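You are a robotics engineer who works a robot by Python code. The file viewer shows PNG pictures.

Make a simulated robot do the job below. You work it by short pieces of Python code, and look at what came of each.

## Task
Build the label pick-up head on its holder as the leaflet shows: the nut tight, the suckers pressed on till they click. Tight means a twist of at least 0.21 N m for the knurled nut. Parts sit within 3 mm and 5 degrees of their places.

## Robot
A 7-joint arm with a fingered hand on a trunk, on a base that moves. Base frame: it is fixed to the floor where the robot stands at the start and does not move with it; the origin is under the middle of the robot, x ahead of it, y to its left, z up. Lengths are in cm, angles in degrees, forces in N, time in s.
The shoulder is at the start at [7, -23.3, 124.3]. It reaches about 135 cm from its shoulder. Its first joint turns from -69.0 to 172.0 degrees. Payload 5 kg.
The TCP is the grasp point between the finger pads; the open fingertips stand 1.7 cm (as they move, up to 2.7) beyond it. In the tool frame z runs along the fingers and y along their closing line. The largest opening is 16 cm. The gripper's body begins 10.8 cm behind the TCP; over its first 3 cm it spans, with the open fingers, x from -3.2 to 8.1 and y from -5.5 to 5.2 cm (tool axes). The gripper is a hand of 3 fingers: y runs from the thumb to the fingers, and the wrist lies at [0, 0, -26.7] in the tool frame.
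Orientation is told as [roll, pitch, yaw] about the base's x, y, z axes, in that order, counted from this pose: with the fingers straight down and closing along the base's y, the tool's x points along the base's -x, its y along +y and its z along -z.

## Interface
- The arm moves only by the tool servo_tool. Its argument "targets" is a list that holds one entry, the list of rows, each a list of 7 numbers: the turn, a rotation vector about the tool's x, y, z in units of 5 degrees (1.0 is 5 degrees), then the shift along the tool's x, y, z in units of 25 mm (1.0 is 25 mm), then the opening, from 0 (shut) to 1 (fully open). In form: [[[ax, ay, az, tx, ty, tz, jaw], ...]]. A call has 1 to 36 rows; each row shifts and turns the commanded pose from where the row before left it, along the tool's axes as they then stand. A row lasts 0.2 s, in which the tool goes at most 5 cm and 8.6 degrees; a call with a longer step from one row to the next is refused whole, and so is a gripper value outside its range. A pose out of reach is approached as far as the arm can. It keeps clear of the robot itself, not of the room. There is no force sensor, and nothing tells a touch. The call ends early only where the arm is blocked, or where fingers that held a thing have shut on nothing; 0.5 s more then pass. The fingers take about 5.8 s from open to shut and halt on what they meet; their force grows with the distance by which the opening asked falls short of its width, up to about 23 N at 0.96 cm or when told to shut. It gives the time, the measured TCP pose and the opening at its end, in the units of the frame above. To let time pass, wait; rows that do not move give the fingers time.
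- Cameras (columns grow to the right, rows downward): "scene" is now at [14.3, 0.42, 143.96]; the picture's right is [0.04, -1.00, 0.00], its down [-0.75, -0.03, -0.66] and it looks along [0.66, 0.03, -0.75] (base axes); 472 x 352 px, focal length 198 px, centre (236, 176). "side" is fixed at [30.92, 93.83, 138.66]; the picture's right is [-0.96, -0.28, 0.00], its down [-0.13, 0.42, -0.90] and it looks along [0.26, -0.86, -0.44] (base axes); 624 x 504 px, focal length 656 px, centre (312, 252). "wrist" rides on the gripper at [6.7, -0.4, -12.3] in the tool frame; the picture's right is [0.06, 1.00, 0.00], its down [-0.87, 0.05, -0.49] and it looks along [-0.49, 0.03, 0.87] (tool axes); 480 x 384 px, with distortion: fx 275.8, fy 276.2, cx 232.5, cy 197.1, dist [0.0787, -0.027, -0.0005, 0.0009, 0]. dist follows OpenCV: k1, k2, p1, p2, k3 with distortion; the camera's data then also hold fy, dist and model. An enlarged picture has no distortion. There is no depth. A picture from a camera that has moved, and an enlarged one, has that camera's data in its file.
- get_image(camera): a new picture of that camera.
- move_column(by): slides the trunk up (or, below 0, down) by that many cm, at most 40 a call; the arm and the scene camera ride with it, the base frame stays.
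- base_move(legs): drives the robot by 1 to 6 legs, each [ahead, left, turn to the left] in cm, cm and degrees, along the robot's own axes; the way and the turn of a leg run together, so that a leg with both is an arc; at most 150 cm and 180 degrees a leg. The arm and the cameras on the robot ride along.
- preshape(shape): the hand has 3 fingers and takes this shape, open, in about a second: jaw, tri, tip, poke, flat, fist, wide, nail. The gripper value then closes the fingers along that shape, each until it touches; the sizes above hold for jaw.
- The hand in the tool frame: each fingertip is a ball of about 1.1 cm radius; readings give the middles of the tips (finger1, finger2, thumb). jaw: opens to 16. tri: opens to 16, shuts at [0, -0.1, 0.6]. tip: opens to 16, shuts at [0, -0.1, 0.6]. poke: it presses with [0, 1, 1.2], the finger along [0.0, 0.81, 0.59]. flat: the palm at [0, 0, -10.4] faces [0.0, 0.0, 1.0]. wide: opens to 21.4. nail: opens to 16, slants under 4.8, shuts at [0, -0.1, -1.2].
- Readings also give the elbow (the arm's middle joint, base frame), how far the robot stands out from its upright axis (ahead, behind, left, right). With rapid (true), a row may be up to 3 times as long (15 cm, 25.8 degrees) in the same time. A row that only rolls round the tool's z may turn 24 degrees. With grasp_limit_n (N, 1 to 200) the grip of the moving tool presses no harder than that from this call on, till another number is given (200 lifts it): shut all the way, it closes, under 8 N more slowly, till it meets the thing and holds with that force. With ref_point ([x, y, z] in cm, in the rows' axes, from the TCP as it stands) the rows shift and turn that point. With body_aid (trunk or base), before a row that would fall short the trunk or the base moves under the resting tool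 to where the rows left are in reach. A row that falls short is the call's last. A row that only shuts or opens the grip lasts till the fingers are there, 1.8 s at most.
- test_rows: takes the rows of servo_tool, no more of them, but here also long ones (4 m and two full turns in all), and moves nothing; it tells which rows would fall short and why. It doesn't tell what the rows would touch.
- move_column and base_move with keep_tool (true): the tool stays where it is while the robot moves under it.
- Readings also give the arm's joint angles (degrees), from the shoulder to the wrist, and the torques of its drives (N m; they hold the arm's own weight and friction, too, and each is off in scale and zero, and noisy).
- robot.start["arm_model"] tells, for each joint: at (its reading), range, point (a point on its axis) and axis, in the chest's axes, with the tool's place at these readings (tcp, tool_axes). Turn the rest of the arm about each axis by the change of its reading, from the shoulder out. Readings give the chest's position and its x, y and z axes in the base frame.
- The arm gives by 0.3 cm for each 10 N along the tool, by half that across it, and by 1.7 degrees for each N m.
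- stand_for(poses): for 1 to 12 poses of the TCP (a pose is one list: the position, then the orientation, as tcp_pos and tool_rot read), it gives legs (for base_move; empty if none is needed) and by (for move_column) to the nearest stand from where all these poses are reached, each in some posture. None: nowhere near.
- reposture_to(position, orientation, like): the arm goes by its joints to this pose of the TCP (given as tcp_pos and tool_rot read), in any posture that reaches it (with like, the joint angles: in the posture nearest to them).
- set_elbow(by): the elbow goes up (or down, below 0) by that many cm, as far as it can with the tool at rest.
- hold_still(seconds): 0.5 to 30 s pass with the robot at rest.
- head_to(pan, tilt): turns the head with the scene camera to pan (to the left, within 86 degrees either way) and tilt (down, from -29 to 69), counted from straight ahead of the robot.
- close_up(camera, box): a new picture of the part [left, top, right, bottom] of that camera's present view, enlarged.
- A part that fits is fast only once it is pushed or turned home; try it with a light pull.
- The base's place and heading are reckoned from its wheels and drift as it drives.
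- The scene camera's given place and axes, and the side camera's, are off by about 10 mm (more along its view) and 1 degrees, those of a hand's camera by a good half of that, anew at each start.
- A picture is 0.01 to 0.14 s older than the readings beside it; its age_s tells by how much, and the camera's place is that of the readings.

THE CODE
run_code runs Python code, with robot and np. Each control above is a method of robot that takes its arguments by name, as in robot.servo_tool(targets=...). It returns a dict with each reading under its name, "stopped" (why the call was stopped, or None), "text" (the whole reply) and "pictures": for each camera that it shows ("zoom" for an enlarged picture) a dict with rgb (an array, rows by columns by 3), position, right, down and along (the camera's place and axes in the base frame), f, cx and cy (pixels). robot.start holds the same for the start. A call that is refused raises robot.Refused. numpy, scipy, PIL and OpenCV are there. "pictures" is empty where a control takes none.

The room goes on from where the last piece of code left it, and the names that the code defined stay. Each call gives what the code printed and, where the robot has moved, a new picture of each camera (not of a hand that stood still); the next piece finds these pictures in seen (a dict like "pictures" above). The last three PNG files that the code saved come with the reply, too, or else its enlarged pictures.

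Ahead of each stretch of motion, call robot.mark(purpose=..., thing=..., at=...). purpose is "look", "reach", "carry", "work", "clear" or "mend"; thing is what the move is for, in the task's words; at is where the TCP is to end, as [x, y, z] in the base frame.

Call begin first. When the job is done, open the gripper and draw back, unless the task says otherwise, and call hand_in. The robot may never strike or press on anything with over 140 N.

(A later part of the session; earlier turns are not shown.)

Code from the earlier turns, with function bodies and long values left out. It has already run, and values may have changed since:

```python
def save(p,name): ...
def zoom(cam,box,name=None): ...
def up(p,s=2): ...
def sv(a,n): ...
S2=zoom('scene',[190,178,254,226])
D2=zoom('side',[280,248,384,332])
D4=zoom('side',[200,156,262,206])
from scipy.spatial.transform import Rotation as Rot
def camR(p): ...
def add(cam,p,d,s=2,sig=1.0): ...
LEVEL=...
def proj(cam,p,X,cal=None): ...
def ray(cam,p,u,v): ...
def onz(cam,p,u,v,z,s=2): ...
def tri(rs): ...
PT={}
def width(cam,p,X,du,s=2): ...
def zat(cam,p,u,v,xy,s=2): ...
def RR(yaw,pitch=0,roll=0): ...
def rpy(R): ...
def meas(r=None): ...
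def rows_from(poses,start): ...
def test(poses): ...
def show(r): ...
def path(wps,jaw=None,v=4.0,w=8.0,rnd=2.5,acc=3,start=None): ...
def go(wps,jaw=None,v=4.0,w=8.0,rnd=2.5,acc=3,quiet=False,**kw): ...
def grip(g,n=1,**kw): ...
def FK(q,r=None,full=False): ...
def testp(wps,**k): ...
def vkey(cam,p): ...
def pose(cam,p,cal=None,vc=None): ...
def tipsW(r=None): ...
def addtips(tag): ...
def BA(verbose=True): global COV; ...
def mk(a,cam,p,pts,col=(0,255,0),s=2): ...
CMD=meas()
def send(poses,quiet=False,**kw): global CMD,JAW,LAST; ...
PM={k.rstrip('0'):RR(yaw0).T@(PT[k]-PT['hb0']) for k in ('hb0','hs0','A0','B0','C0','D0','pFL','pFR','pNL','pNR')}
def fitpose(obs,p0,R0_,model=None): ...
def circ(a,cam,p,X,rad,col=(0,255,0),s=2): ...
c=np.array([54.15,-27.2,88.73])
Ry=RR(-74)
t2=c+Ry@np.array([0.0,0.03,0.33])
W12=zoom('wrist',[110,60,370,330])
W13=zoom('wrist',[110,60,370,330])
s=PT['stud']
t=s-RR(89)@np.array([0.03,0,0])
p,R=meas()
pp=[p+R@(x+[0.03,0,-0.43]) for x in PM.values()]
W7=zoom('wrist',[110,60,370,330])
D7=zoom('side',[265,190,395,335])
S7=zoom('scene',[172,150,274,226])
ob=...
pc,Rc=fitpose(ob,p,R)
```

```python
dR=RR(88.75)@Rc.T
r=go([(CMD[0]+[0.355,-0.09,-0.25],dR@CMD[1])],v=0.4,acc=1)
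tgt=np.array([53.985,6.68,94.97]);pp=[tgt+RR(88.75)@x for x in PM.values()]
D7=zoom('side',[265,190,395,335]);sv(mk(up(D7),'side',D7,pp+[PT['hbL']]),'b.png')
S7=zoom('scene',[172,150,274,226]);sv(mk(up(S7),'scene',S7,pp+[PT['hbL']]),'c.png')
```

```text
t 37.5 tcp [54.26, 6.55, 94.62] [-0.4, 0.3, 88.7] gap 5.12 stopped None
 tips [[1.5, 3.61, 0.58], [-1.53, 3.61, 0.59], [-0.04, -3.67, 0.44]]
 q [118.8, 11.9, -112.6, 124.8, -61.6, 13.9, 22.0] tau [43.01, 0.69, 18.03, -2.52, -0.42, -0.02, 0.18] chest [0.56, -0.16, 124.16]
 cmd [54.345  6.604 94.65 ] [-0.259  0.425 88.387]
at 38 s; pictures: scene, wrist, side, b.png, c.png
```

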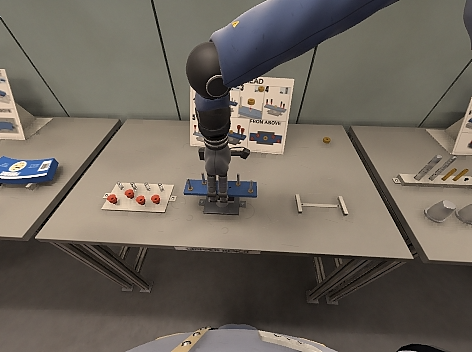

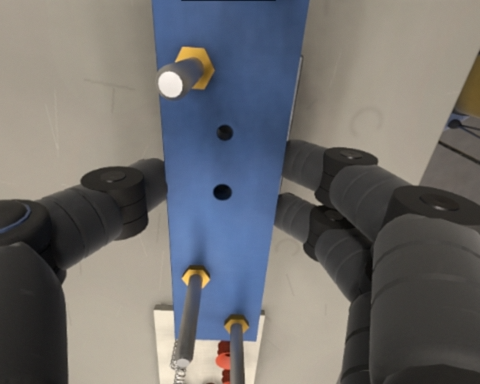

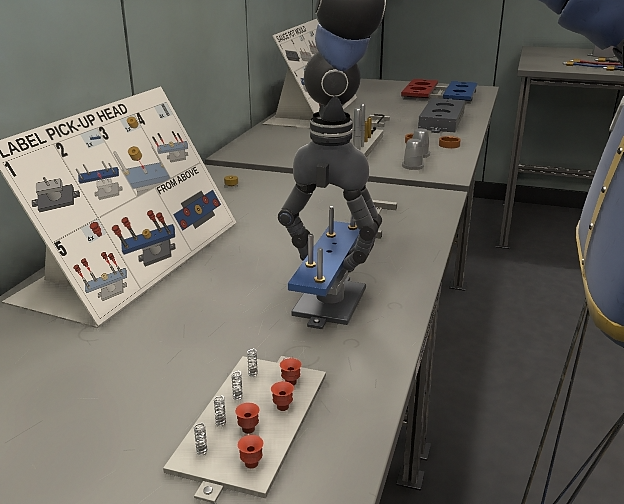

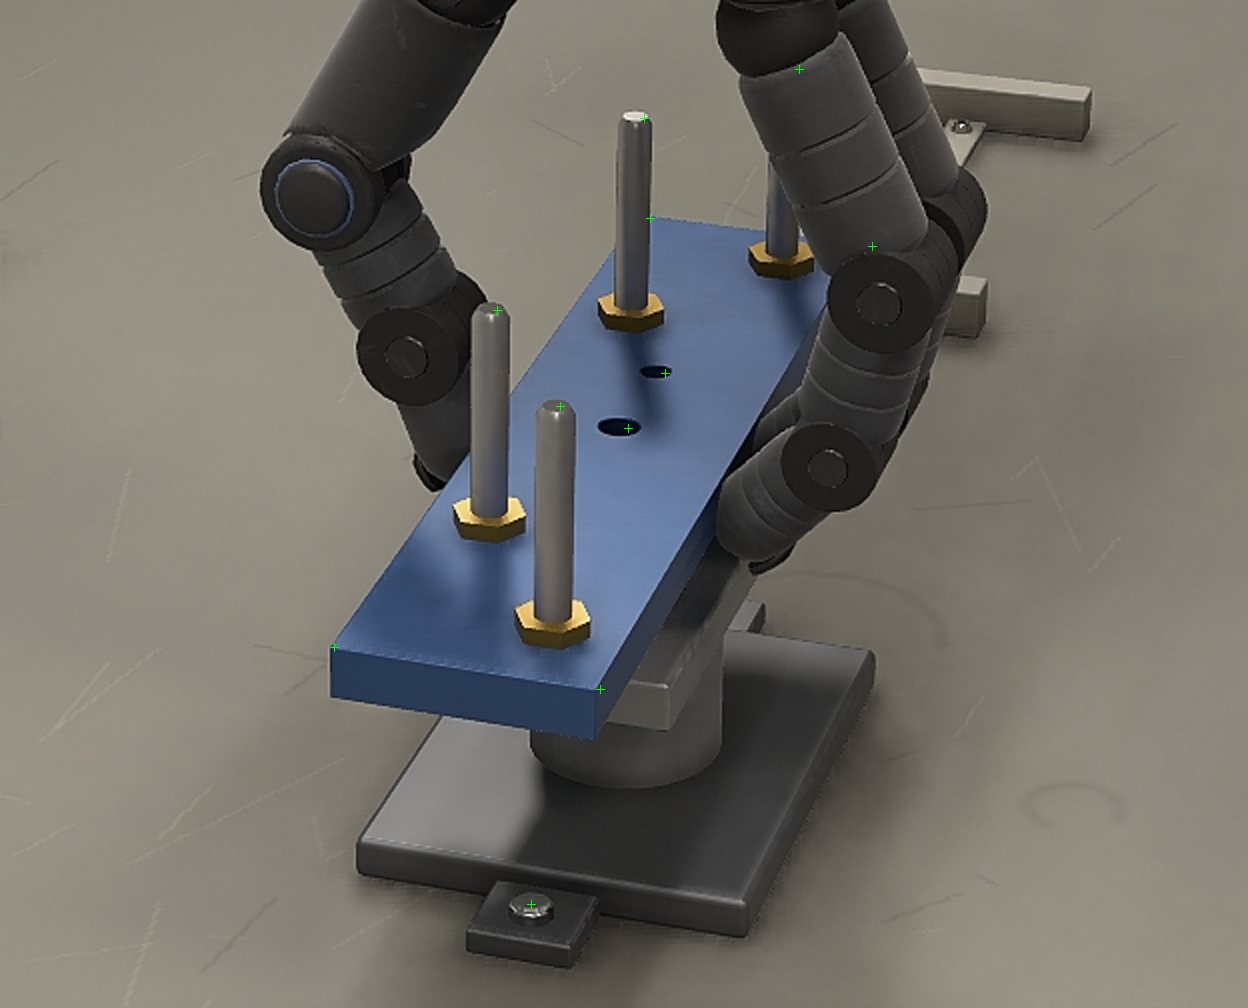

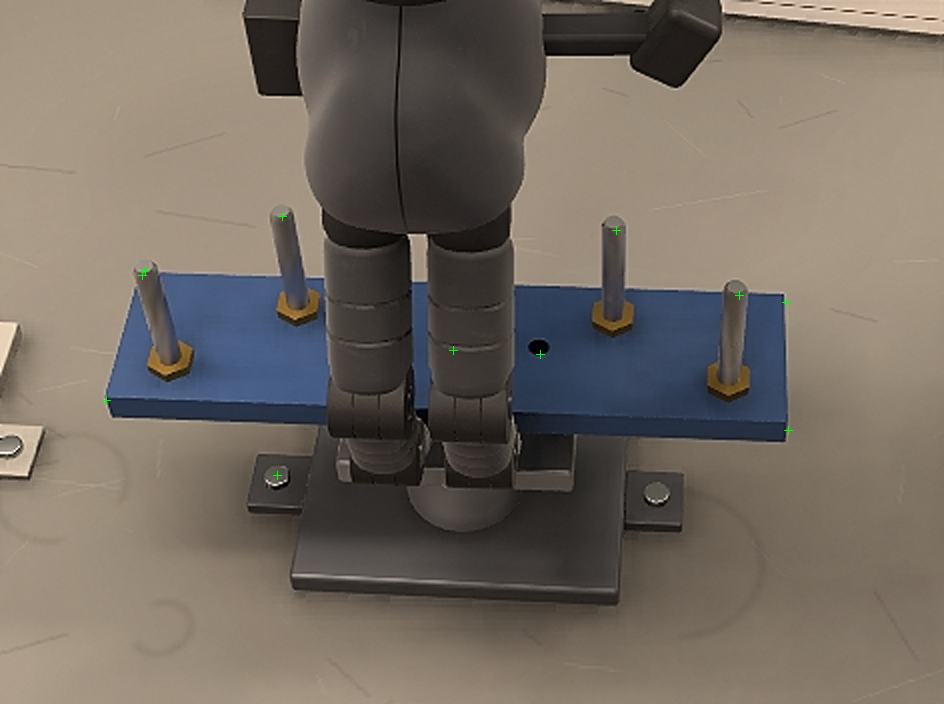

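```python
ob=[('side',D7,dict(hb=(619.5,427),hs=(656,372),B=(635,116.5),C=(491,307),D=(556,405.5),pNR=(331,649),pFR=(596,690))),
('scene',S7,dict(D=(146,267),C=(282,211),B=(614,222),A=(736,286.5),hs=(539,347.5),pFR=(107,396),pFL=(788,422),pNL=(785,295)))]
pc,Rc=fitpose(ob,p,R);print(pc,rpy(Rc),'hs',pc+Rc@PM['hs'])
```

```text
res [ 0.1 -0.5 -0.2 -1.1 -1.  -0.5 -0.8  2.  -0.8  0.1 -1.1 -1.2  0.1 -1.6 -1.5  1.  -1.2  2.2  0.6  1.3  1.8  0.6  0.7  0.7 -1.2  1.7  0.1 -0.2 -0.2 -0. ]
[54.172  6.725 95.023] [-0.056  0.158 89.278] hs [54.134  3.73  95.034]
at 38 s; pictures: none, as the robot has not moved
```

```python
r=go([(CMD[0]+[-0.17,-0.04,-0.17],Rot.from_euler('z',-0.3,degrees=True).as_matrix()@CMD[1])],v=0.2,acc=1)
tgt=np.array([53.985,6.68,94.85]);pp=[tgt+RR(88.75)@x for x in PM.values()]
D7=zoom('side',[265,190,395,335]);sv(mk(up(D7),'side',D7,pp+[PT['hbL']]),'b.png')
S7=zoom('scene',[172,150,274,226]);sv(mk(up(S7),'scene',S7,pp+[PT['hbL']]),'c.png')
```

```text
t 38.4 tcp [54.06, 6.65, 94.54] [-0.3, 0.4, 88.3] gap 5.12 stopped None
 tips [[1.5, 3.61, 0.58], [-1.53, 3.61, 0.59], [-0.04, -3.67, 0.44]]
 q [118.6, 11.9, -112.6, 125.0, -61.6, 13.7, 22.7] tau [43.06, 0.86, 18.14, -1.91, -0.41, -0.19, 0.18] chest [0.56, -0.15, 124.16]
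 cmd [54.175  6.564 94.48 ] [-0.259  0.425 88.087]
at 38 s; pictures: scene, wrist, side, b.png, c.png
```

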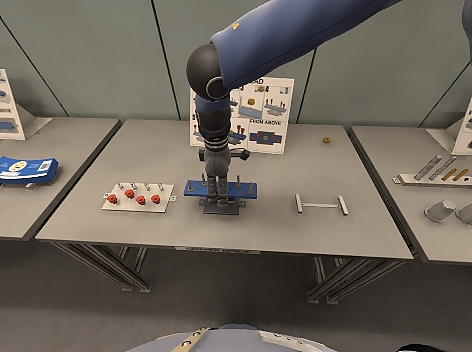

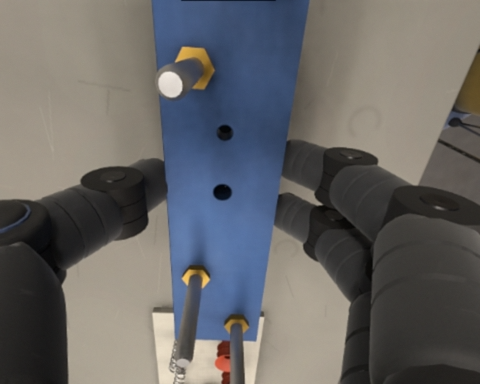

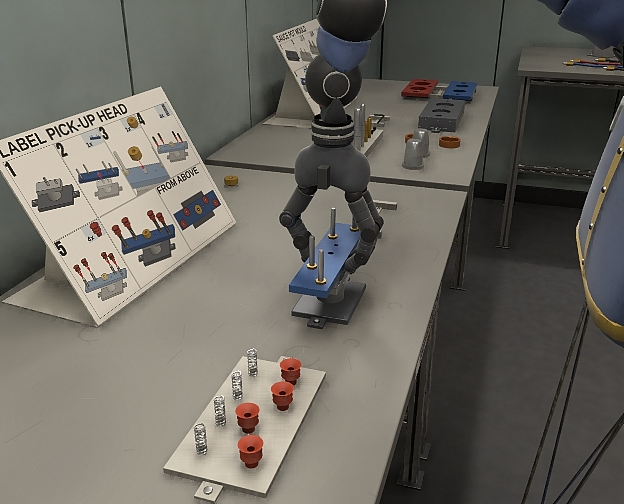

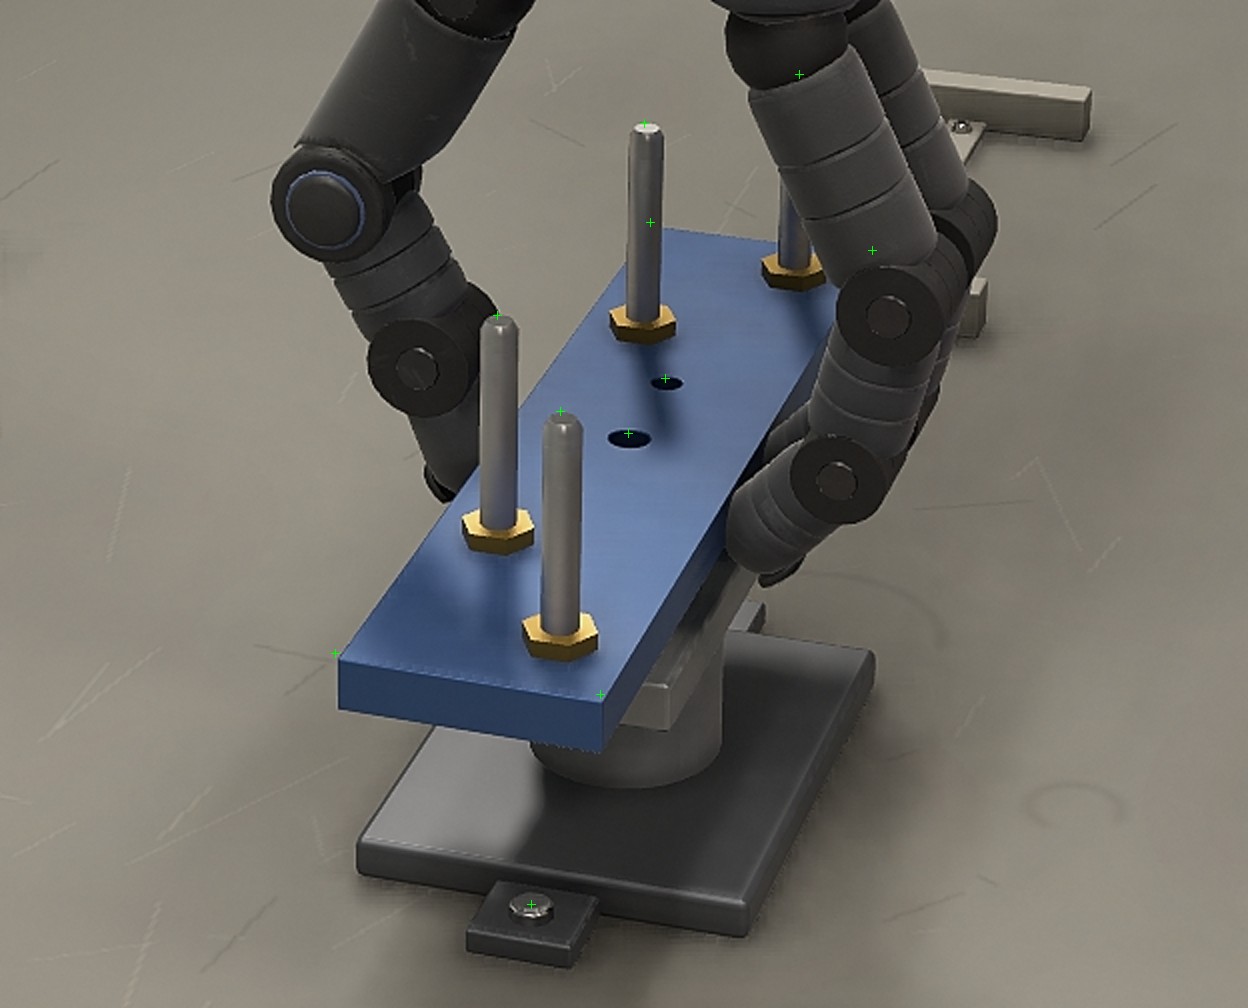

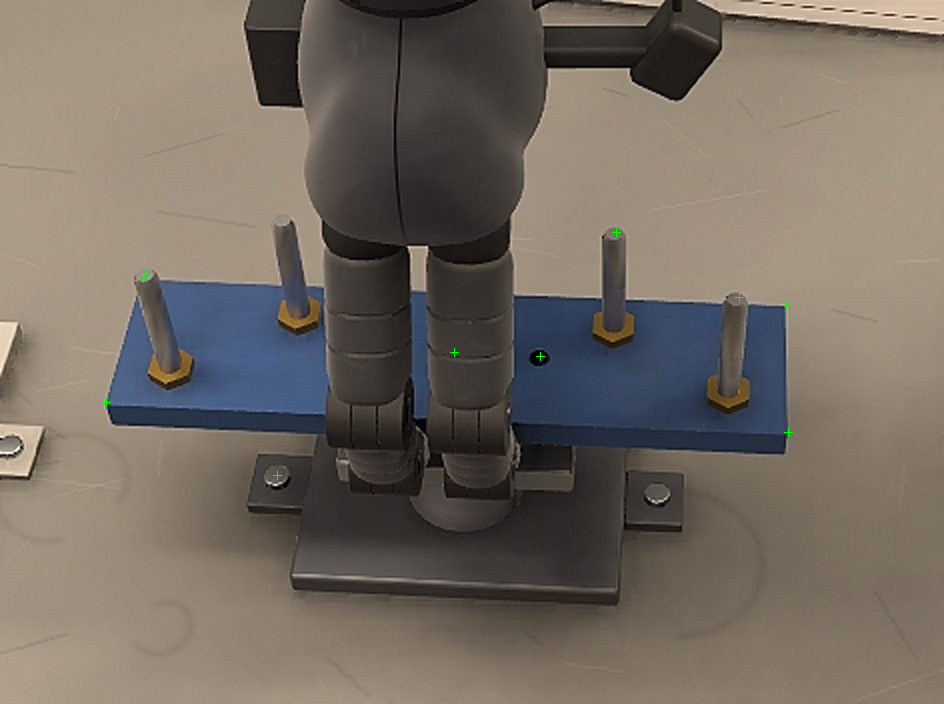

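```python
r=go([(CMD[0]+[0.01,-0.01,-1.9],CMD[1])],v=0.3,acc=1)
tgt=np.array([53.985,6.68,92.85]);pp=[tgt+RR(88.75)@x for x in PM.values()]
W7=zoom('wrist',[110,60,370,330]);sv(up(W7),'a.png')
D7=zoom('side',[265,190,395,335]);sv(mk(up(D7),'side',D7,pp+[PT['hbL']]),'b.png')
```

```text
t 40.3 tcp [54.22, 6.64, 92.48] [-0.2, 0.4, 88.3] gap 5.12 stopped None
 tips [[1.5, 3.61, 0.58], [-1.53, 3.61, 0.59], [-0.04, -3.67, 0.44]]
 q [117.0, 11.4, -113.5, 124.7, -61.4, 11.8, 22.6] tau [43.74, 0.58, 18.26, -2.12, -0.14, -0.48, 0.14] chest [0.56, -0.16, 124.16]
 cmd [54.185  6.554 92.58 ] [-0.259  0.425 88.087]
at 40 s; pictures: scene, wrist, side, a.png, b.png
```

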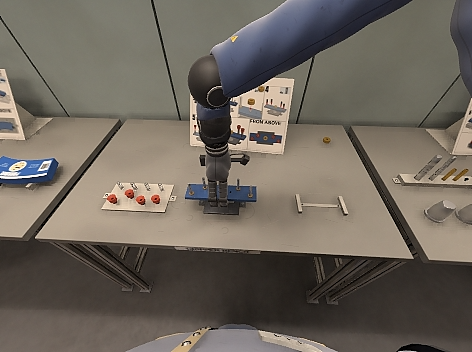

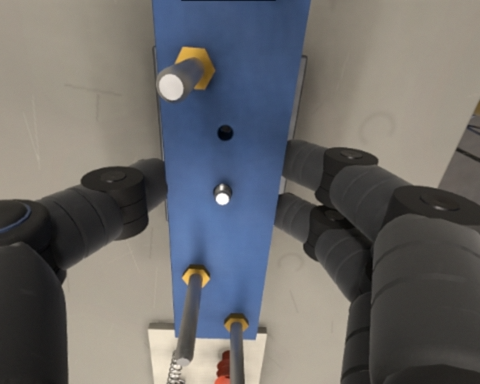

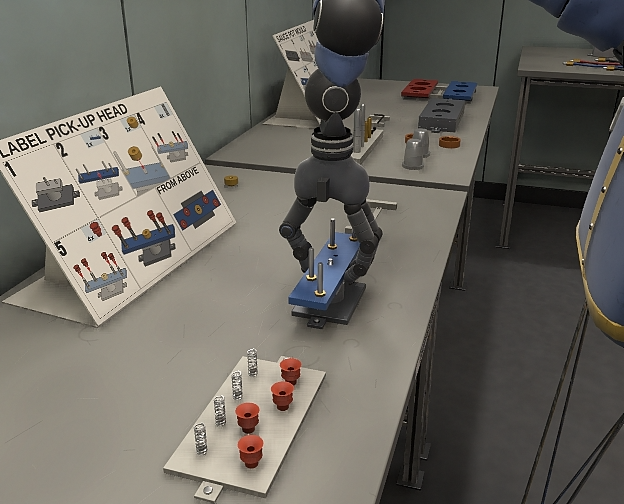

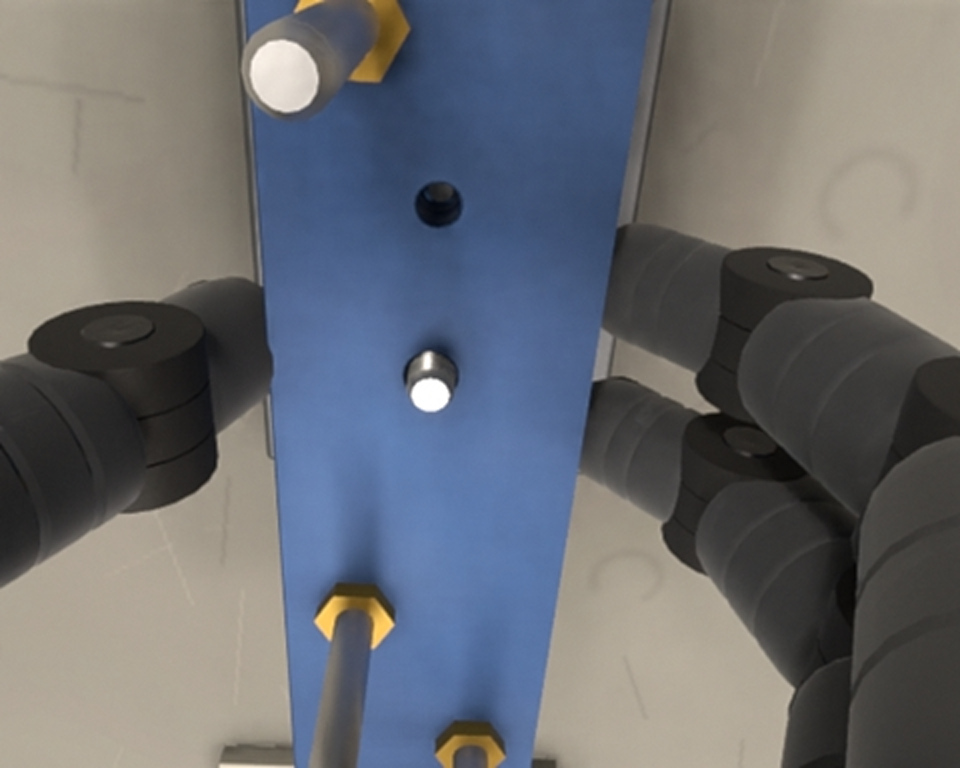

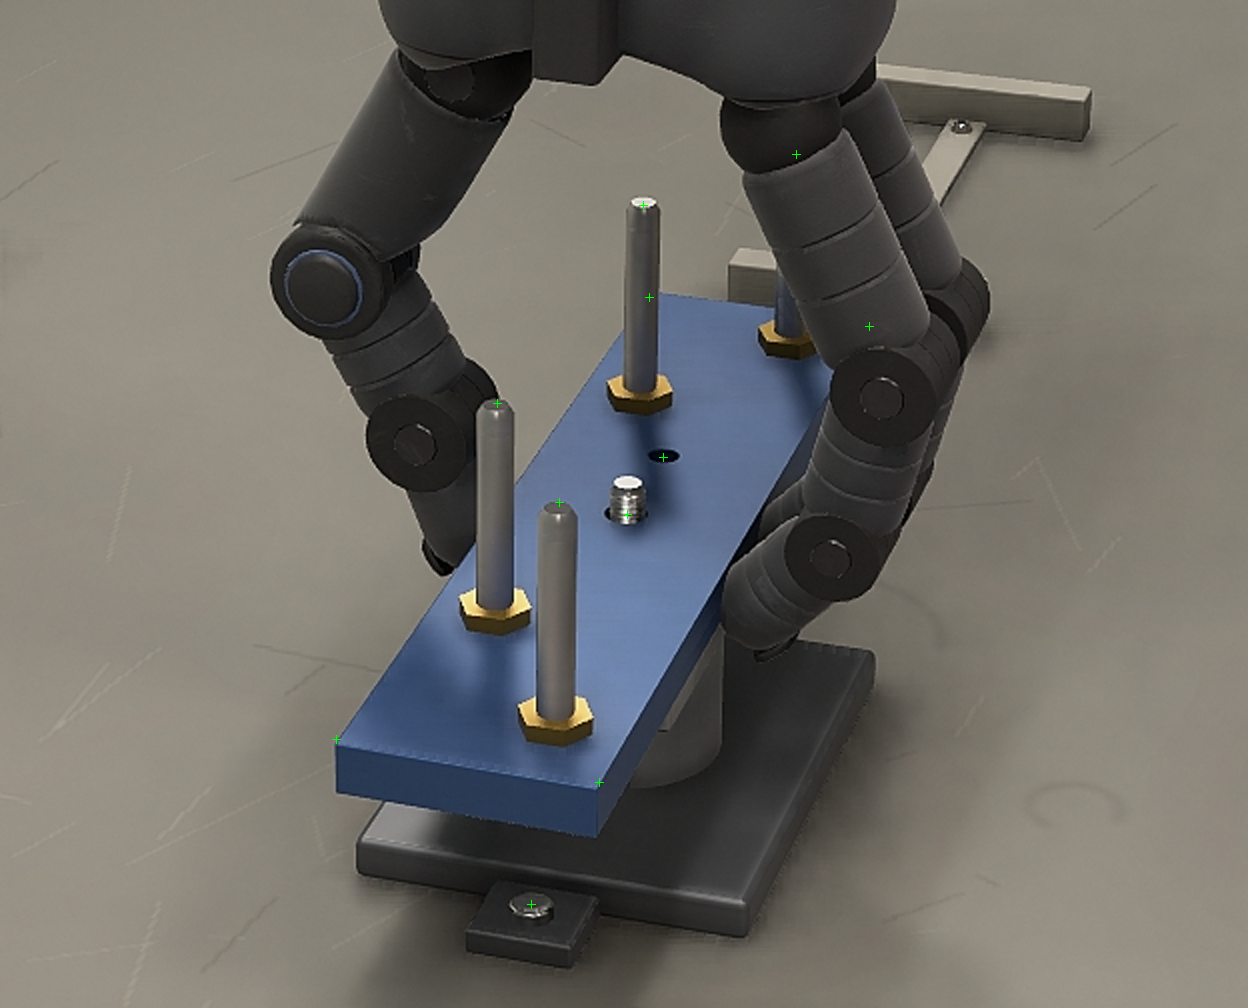

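```python
r=go([(CMD[0]+[0,0,-0.75],CMD[1])],v=0.3,acc=1)
robot.mark(purpose='clear',thing='blue plate',at=[54.2,6.6,101])
LAST=robot.preshape(shape='tri');JAW=1.0;show(LAST)
W14=zoom('wrist',[110,40,370,380]);sv(up(W14),'a.png')
D14=zoom('side',[265,200,395,335]);sv(up(D14),'b.png')
S14=zoom('scene',[172,150,274,226]);sv(up(S14),'c.png')
for uv in ((191,146),(283,155)): print('leaflet foot',onz('scene',robot.start['pictures']['scene'],*uv,86.2,s=1))
st=robot.start['pictures']
print('leaflet top',tri([ray('scene',st['scene'],295,79),ray('side',st['side'],162,87)]))
```

```text
t 41.4 tcp [54.09, 6.51, 91.92] [-0.2, 0.4, 88.4] gap 5.11 stopped None
 tips [[1.55, 3.54, 0.6], [-1.53, 3.61, 0.59], [-0.04, -3.67, 0.44]]
 q [116.4, 11.3, -113.8, 124.7, -61.3, 11.1, 22.6] tau [42.81, 0.81, 17.54, -1.19, 0.11, 0.08, 0.08] chest [0.56, -0.16, 124.17]
 cmd [54.185  6.554 91.83 ] [-0.259  0.425 88.087]
t 42.3 tcp [54.08, 6.52, 91.89] [-0.3, 0.3, 88.3] gap 15.79 stopped None
 tips [[1.57, 8.64, 0.79], [-1.51, 8.52, 0.82], [0.02, -8.98, 0.53]]
 q [116.4, 11.3, -113.8, 124.7, -61.3, 11.1, 22.6] tau [41.38, 0.66, 16.54, -0.68, -0.38, -0.15, 0.1] chest [0.54, -0.15, 124.17]
leaflet foot [85.007 23.909 86.2  ]
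leaflet foot [ 80.312 -17.555  86.2  ]
leaflet top (array([ 94.647, -19.319, 112.542]), [np.float64(0.19369367130777523), np.float64(0.19369367130774806)])
at 42 s; pictures: scene, wrist, side, a.png, b.png, c.png
```

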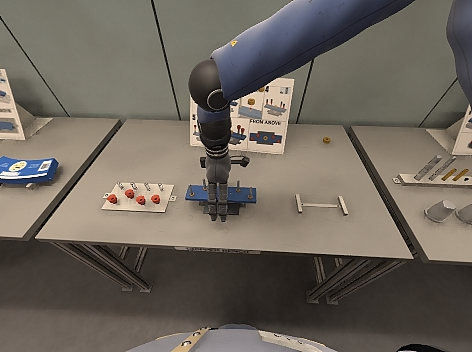

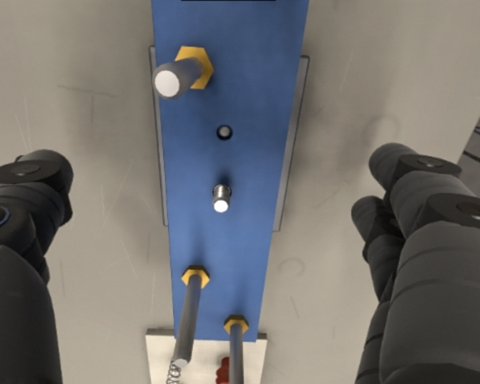

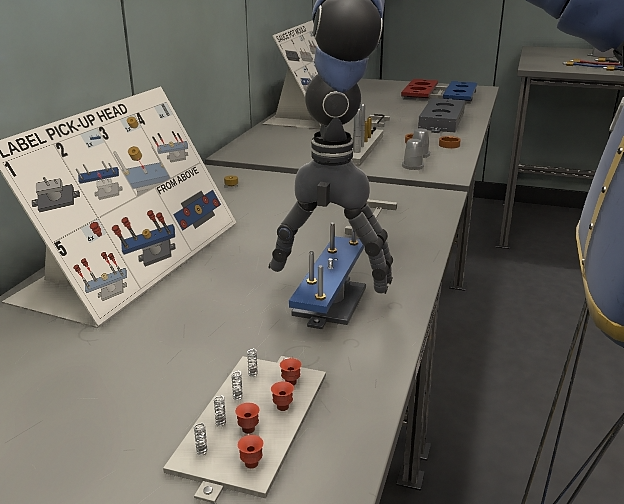

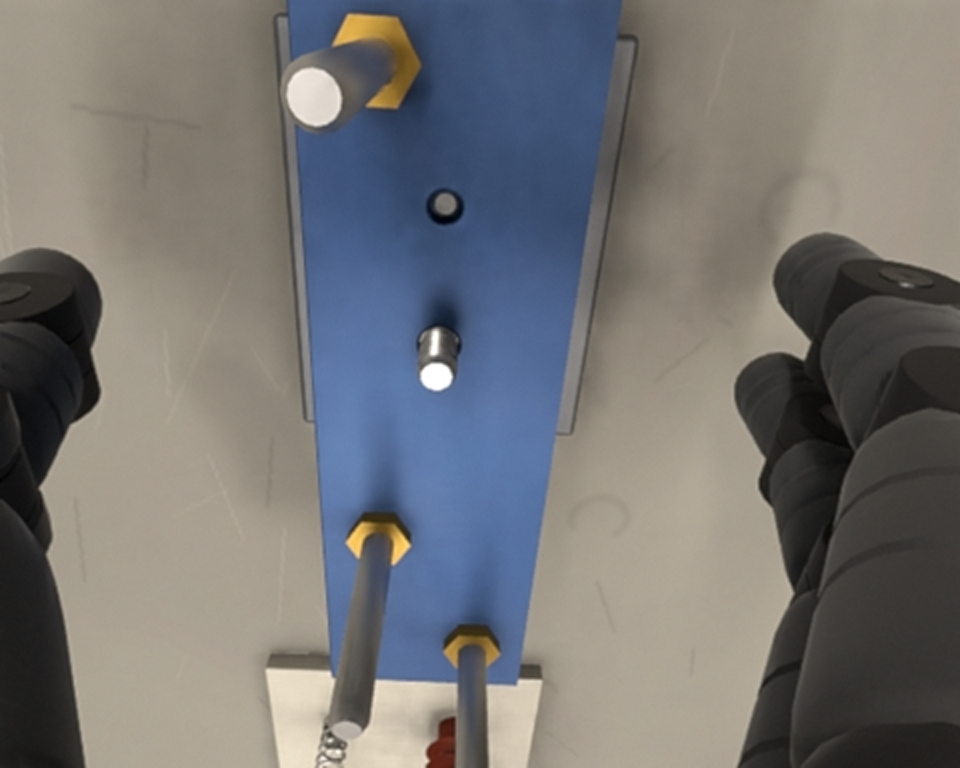

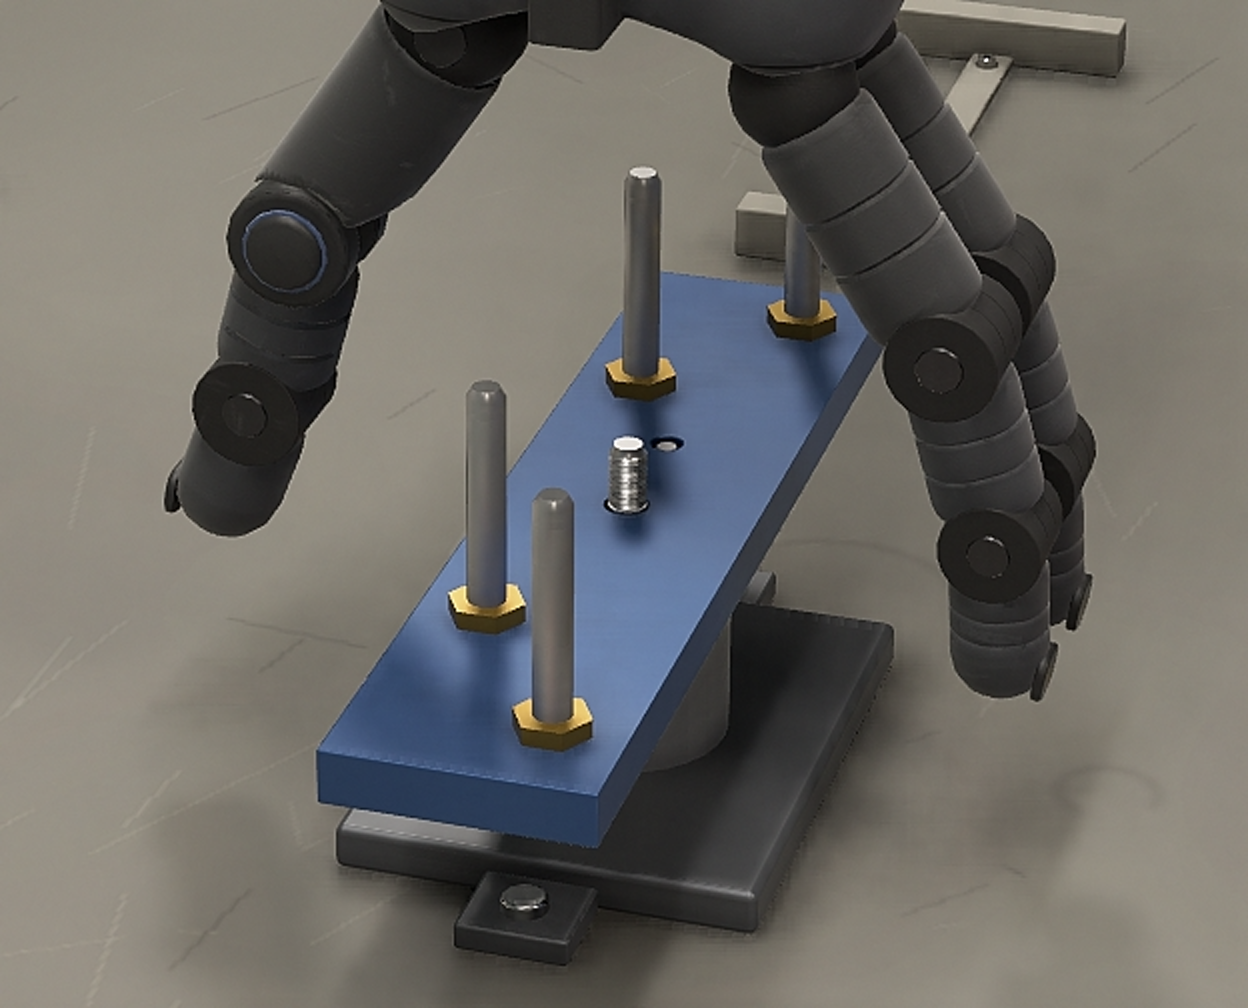

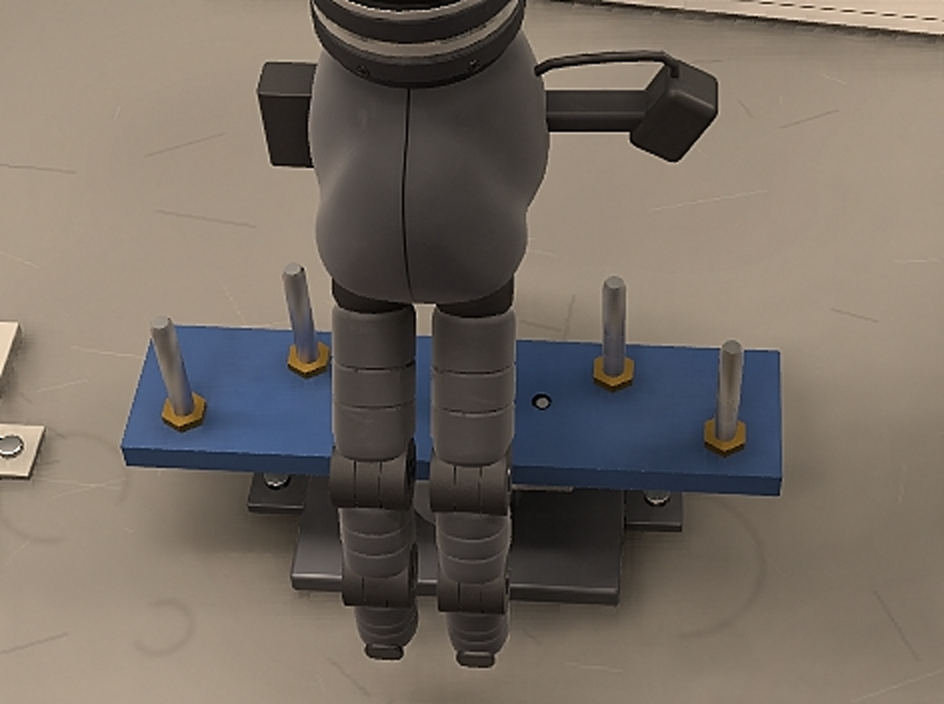

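```python
add('side',D14,dict(B1=(643,173),C1=(486,386),D1=(553,494),stud=(628,443.5),qNR=(317,750),qFR=(599,793)),sig=.7)
add('scene',S14,dict(D1=(161,322.5),C1=(294,269),B1=(614,282),A1=(732,346),qFR=(121,446),qFL=(782,477),qNL=(780,351),pin=(542,403),bNL=(291,576),bNR=(619,591)),sig=.7)
add('wrist',W14,dict(B1=(314,97),stud=(436,376.5),pin=(445.5,203),C1=(346,730),qFR=(517,685),tFR=(265,668),tNR=(542,680)),sig=.8)
LEVEL+= [['A1','B1','C1','D1'],['qNR','qFR','qFL','qNL']]
BA()
for n in ('stud','pin','A1','B1','C1','D1','qNR','qFR','nut0','P1','P4'): print(n,PT[n])
n0=PT['nut0']
wp=[([54.2,6.5,102],88),([63,-24,104],88),([n0[0]-1,n0[1]+1,98],88),([n0[0],n0[1],93],88)]
testp(wp)
```

```text
cost 31.813596495869426 398
{'scene': array([-0.371, -0.2  , -0.24 ,  0.974,  0.254,  0.25 ]), 'side': array([-0.371,  0.021, -0.274,  0.238,  0.12 ,  0.142]), 'wrist': array([ 0.544,  0.291, -0.031,  0.489, -0.246, -0.181])} sd wrist [0.051 0.063 0.077 0.115 0.099 0.112] sd stud [0.044 0.042 0.082]
   scene [ 14.3    0.42 143.96] [-0.004  0.006 -0.006  0.013 -0.005 -0.004]
   scene [ 14.33  -0.31 143.96] [ 0.003 -0.014  0.002  0.01   0.007  0.013]
   scene [ 14.47   0.07 143.92] [-0.     0.007  0.003 -0.011  0.001 -0.005]
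   wrist [ 27.65  41.15 131.29] [-0.035  0.006  0.002 -0.006 -0.086 -0.016]
   wrist [ 44.25  12.68 119.46] [ 0.015 -0.046 -0.03   0.051  0.006  0.024]
   wrist [ 53.42 -20.71 109.47] [ 0.035  0.032  0.007 -0.009  0.033  0.008]
   wrist [ 54.15   0.02 104.22] [-0.007  0.013  0.02  -0.016  0.038 -0.023]
  res scene bNR [-0.927  1.583]
  res scene B0 [ 0.344 -1.608]
  known f1a [-0.1   -0.005 -0.001]
  known f2a [-0.031 -0.038  0.026]
  known tha [ 0.063  0.017 -0.033]
stud [54.024  6.604 93.637]
pin [53.95   3.616 92.154]
A1 [52.561 -2.789 97.312]
B1 [55.186  1.142 97.312]
C1 [55.456 12.092 97.316]
D1 [52.964 16.15  97.31 ]
qNR [57.03  18.09  92.245]
qFR [51.502 18.138 92.245]
nut0 [ 89.972 -38.988  87.95 ]
P1 [58.803 43.879 90.447]
P4 [58.474 28.949 90.449]
every row is in reach
fingertips at the last pose, as now bent (base frame): [[81.3, -40.2, 92.2], [81.5, -37.2, 92.2], [99.0, -39.3, 92.5]]
at 42 s; pictures: scene, wrist, side
```

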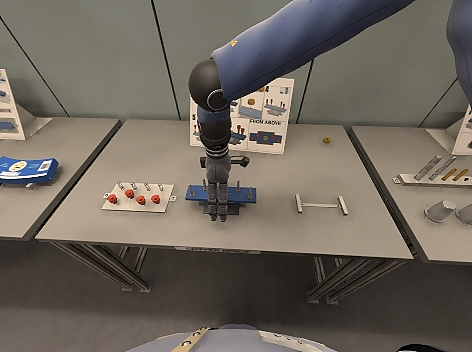

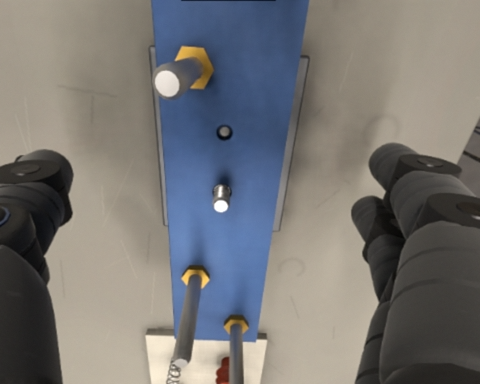

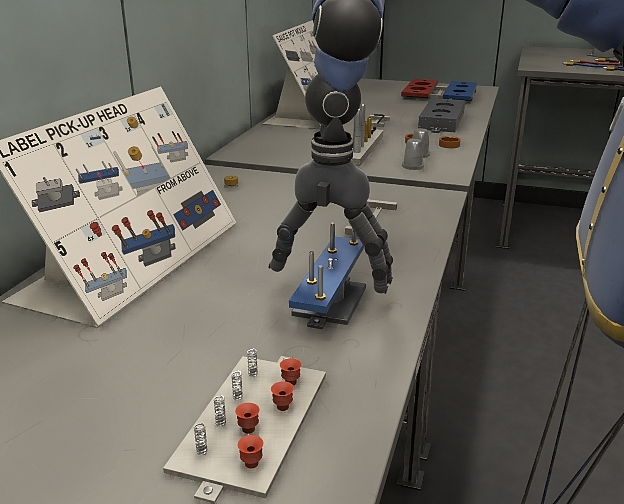

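```python
robot.mark(purpose='reach',thing='knurled nut',at=[n0[0],n0[1],88.1])
r=go([([54.2,6.5,103],88),([63,-26,104],88),([n0[0]-1,n0[1],98],88),([n0[0],n0[1],92],88)],jaw=0.30,rnd=3)
W15=zoom('wrist',[130,70,350,246]);sv(mk(up(W15),'wrist',W15,[n0]),'a.png')
D15=zoom('side',[180,100,290,200]);sv(mk(up(D15),'side',D15,list(tipsW())+[n0]),'b.png')
S15=zoom('scene',[292,102,366,157]);sv(mk(up(S15),'scene',S15,list(tipsW())+[n0]),'c.png')
```

```text
t 47.5 tcp [90.2, -38.97, 91.81] [0.1, 0.2, 88.3] gap 4.68 stopped None
 tips [[1.49, 3.4, 0.78], [-1.58, 3.45, 0.67], [-0.02, -3.54, 0.55]]
 q [113.8, 35.9, -130.8, 79.3, -67.7, 23.1, -47.1] tau [50.81, -10.56, 17.15, -3.52, -0.27, -0.16, 0.16] chest [0.74, -0.51, 124.21]
 cmd [ 89.972 -38.988  92.   ] [ 0.  0. 88.]
at 48 s; pictures: scene, wrist, side, a.png, b.png, c.png
```

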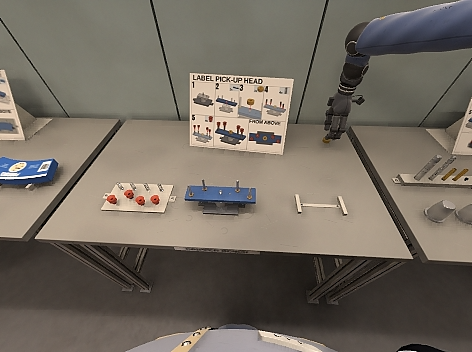

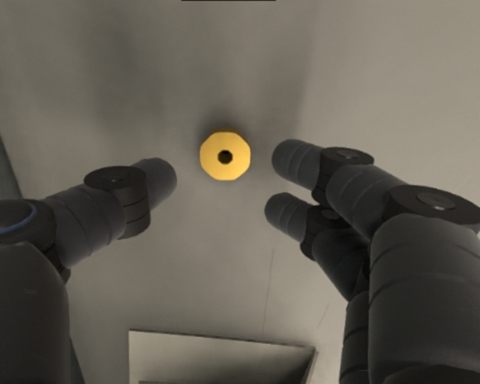

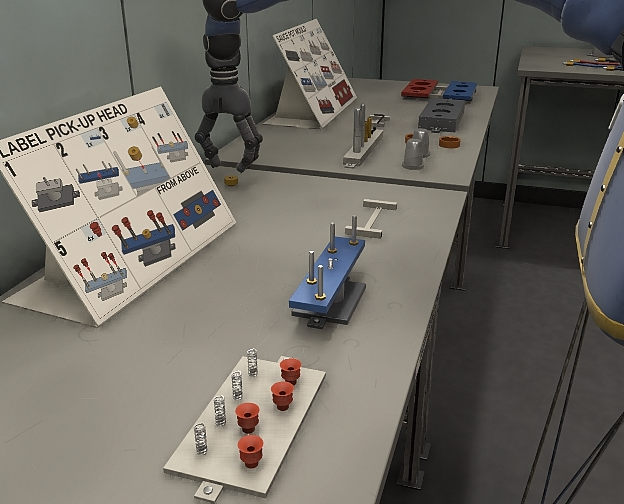

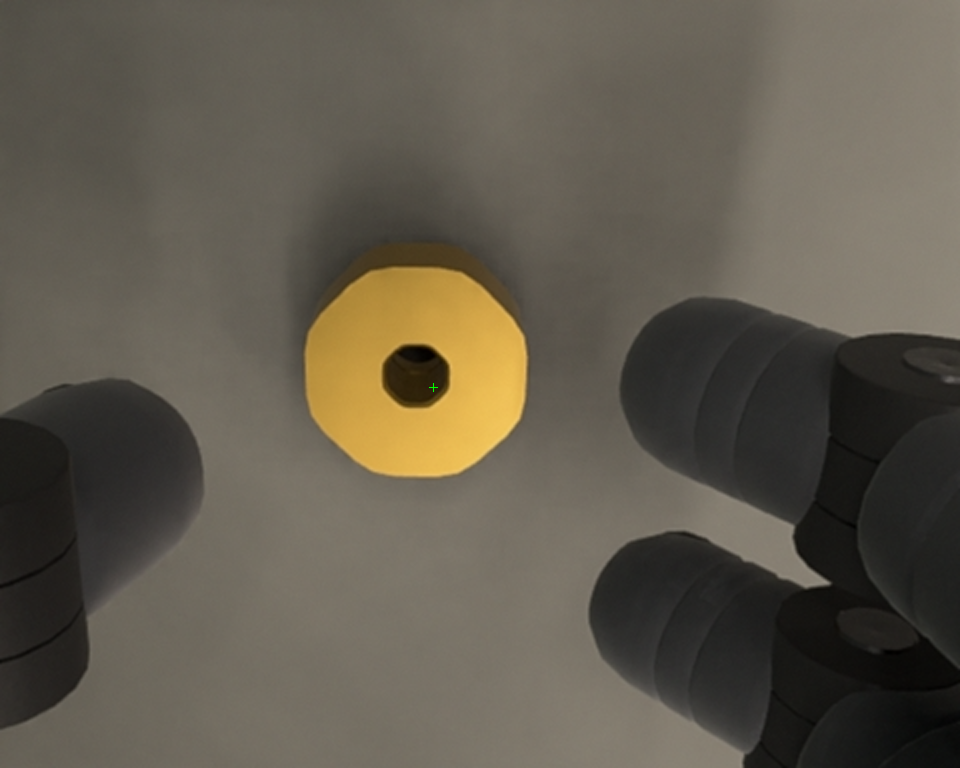

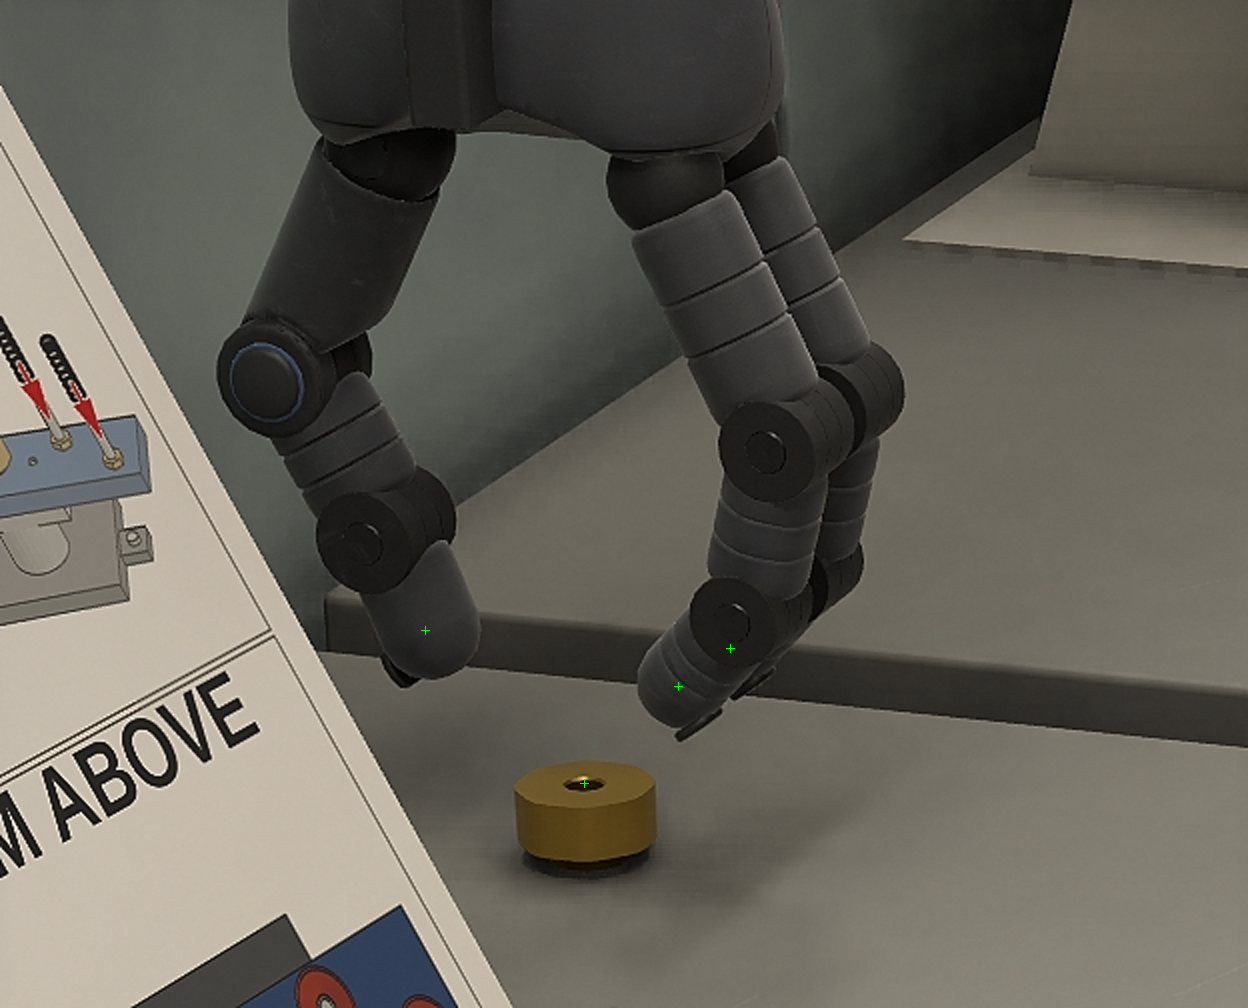

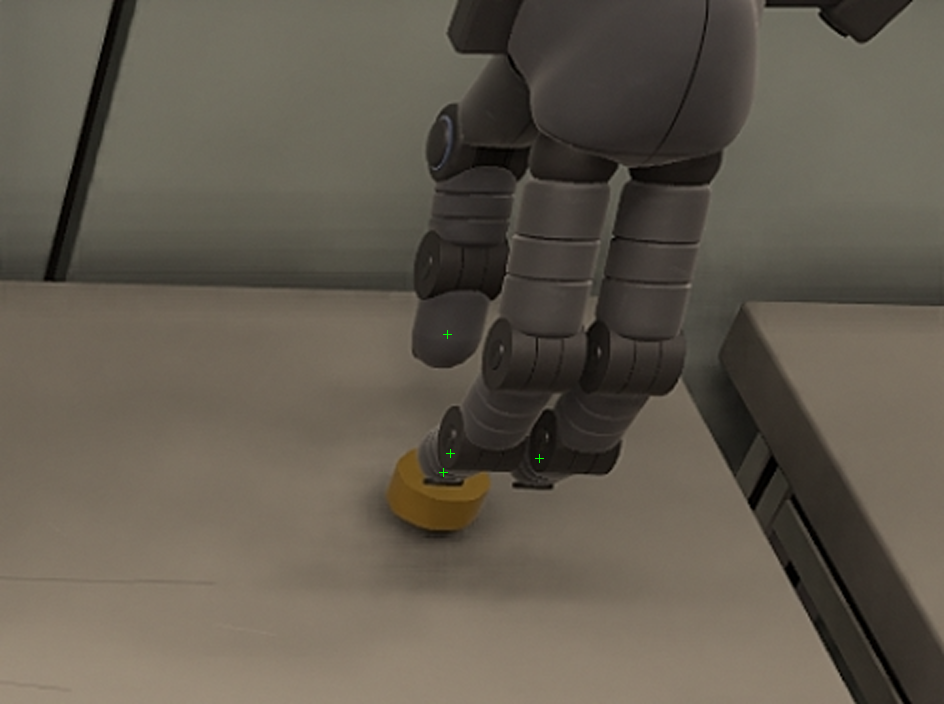

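```python
X=onz('wrist',W15,416,376,87.95);print(X, width('wrist',W15,X,222))
print(tri([ray('wrist',W15,416/2,376/2),ray('side',D15,584/2,783/2)]))
p,R=meas();print(R.T@(X-p))
print('nut profile',[zat('side',D4,u,v,X)[2] for u,v in ((625,438),(630,545),(632,588))])
```

```text
[ 90.226 -39.151  87.95 ] 3.154842204455333
(array([ 90.148, -39.165,  87.895]), [np.float64(0.08514401028764666), np.float64(0.08514401028765285)])
[ 0.167 -0.038  3.861]
nut profile [np.float64(87.86302252283474), np.float64(86.5582242890435), np.float64(86.0311282543858)]
at 48 s; pictures: none, as the robot has not moved
```

```python
t=CMD[0]+CMD[1]@np.array([0.17,-0.26,0]);t[2]=88.33
r=go([(t,88)],jaw=0.24,v=1.0,acc=2)
r=grip(0.0,n=2)
W16=zoom('wrist',[130,100,350,276]);sv(up(W16),'a.png')
robot.mark(purpose='carry',thing='knurled nut',at=[54.0,6.6,95.5])
r=go([(CMD[0]+[0,0,2.0],88)],v=0.8,acc=1)
W17=zoom('wrist',[130,100,350,276]);sv(up(W17),'b.png')
D15=zoom('side',[190,120,280,200]);sv(mk(up(D15),'side',D15,list(tipsW())),'c.png')
```

```text
t 49.1 tcp [90.36, -39.09, 88.22] [0.1, 0.2, 88.3] gap 3.88 stopped None
 tips [[1.56, 2.99, 0.6], [-1.55, 2.9, 0.65], [-0.04, -3.06, 0.57]]
 q [109.6, 37.0, -127.1, 78.3, -68.5, 19.8, -48.2] tau [50.62, -9.36, 17.29, -2.99, -0.28, -0.17, 0.16] chest [0.73, -0.51, 124.21]
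 cmd [ 90.226 -39.167  88.33 ] [ 0.  0. 88.]
t 51.0 tcp [90.35, -39.09, 88.18] [0.1, 0.2, 88.3] gap 2.31 stopped None
 tips [[1.53, 2.03, 0.62], [-1.47, 2.02, 0.54], [-0.06, -2.34, 0.37]]
 q [109.6, 37.0, -127.1, 78.3, -68.4, 19.7, -48.2] tau [51.63, -9.38, 17.94, -3.29, -0.28, -0.2, 0.16] chest [0.74, -0.51, 124.2]
 cmd [ 90.226 -39.167  88.33 ] [ 0.  0. 88.]
t 52.2 tcp [90.23, -39.18, 90.23] [0.0, 0.2, 88.3] gap 2.25 stopped None
 tips [[1.53, 2.03, 0.62], [-1.47, 2.02, 0.54], [-0.06, -2.34, 0.37]]
 q [110.9, 37.1, -126.8, 78.5, -69.9, 20.4, -48.5] tau [50.89, -10.53, 16.94, -3.69, -0.35, -0.06, 0.16] chest [0.73, -0.52, 124.2]
 cmd [ 90.226 -39.167  90.33 ] [ 0.  0. 88.]
at 52 s; pictures: scene, wrist, side, a.png, b.png, c.png
```

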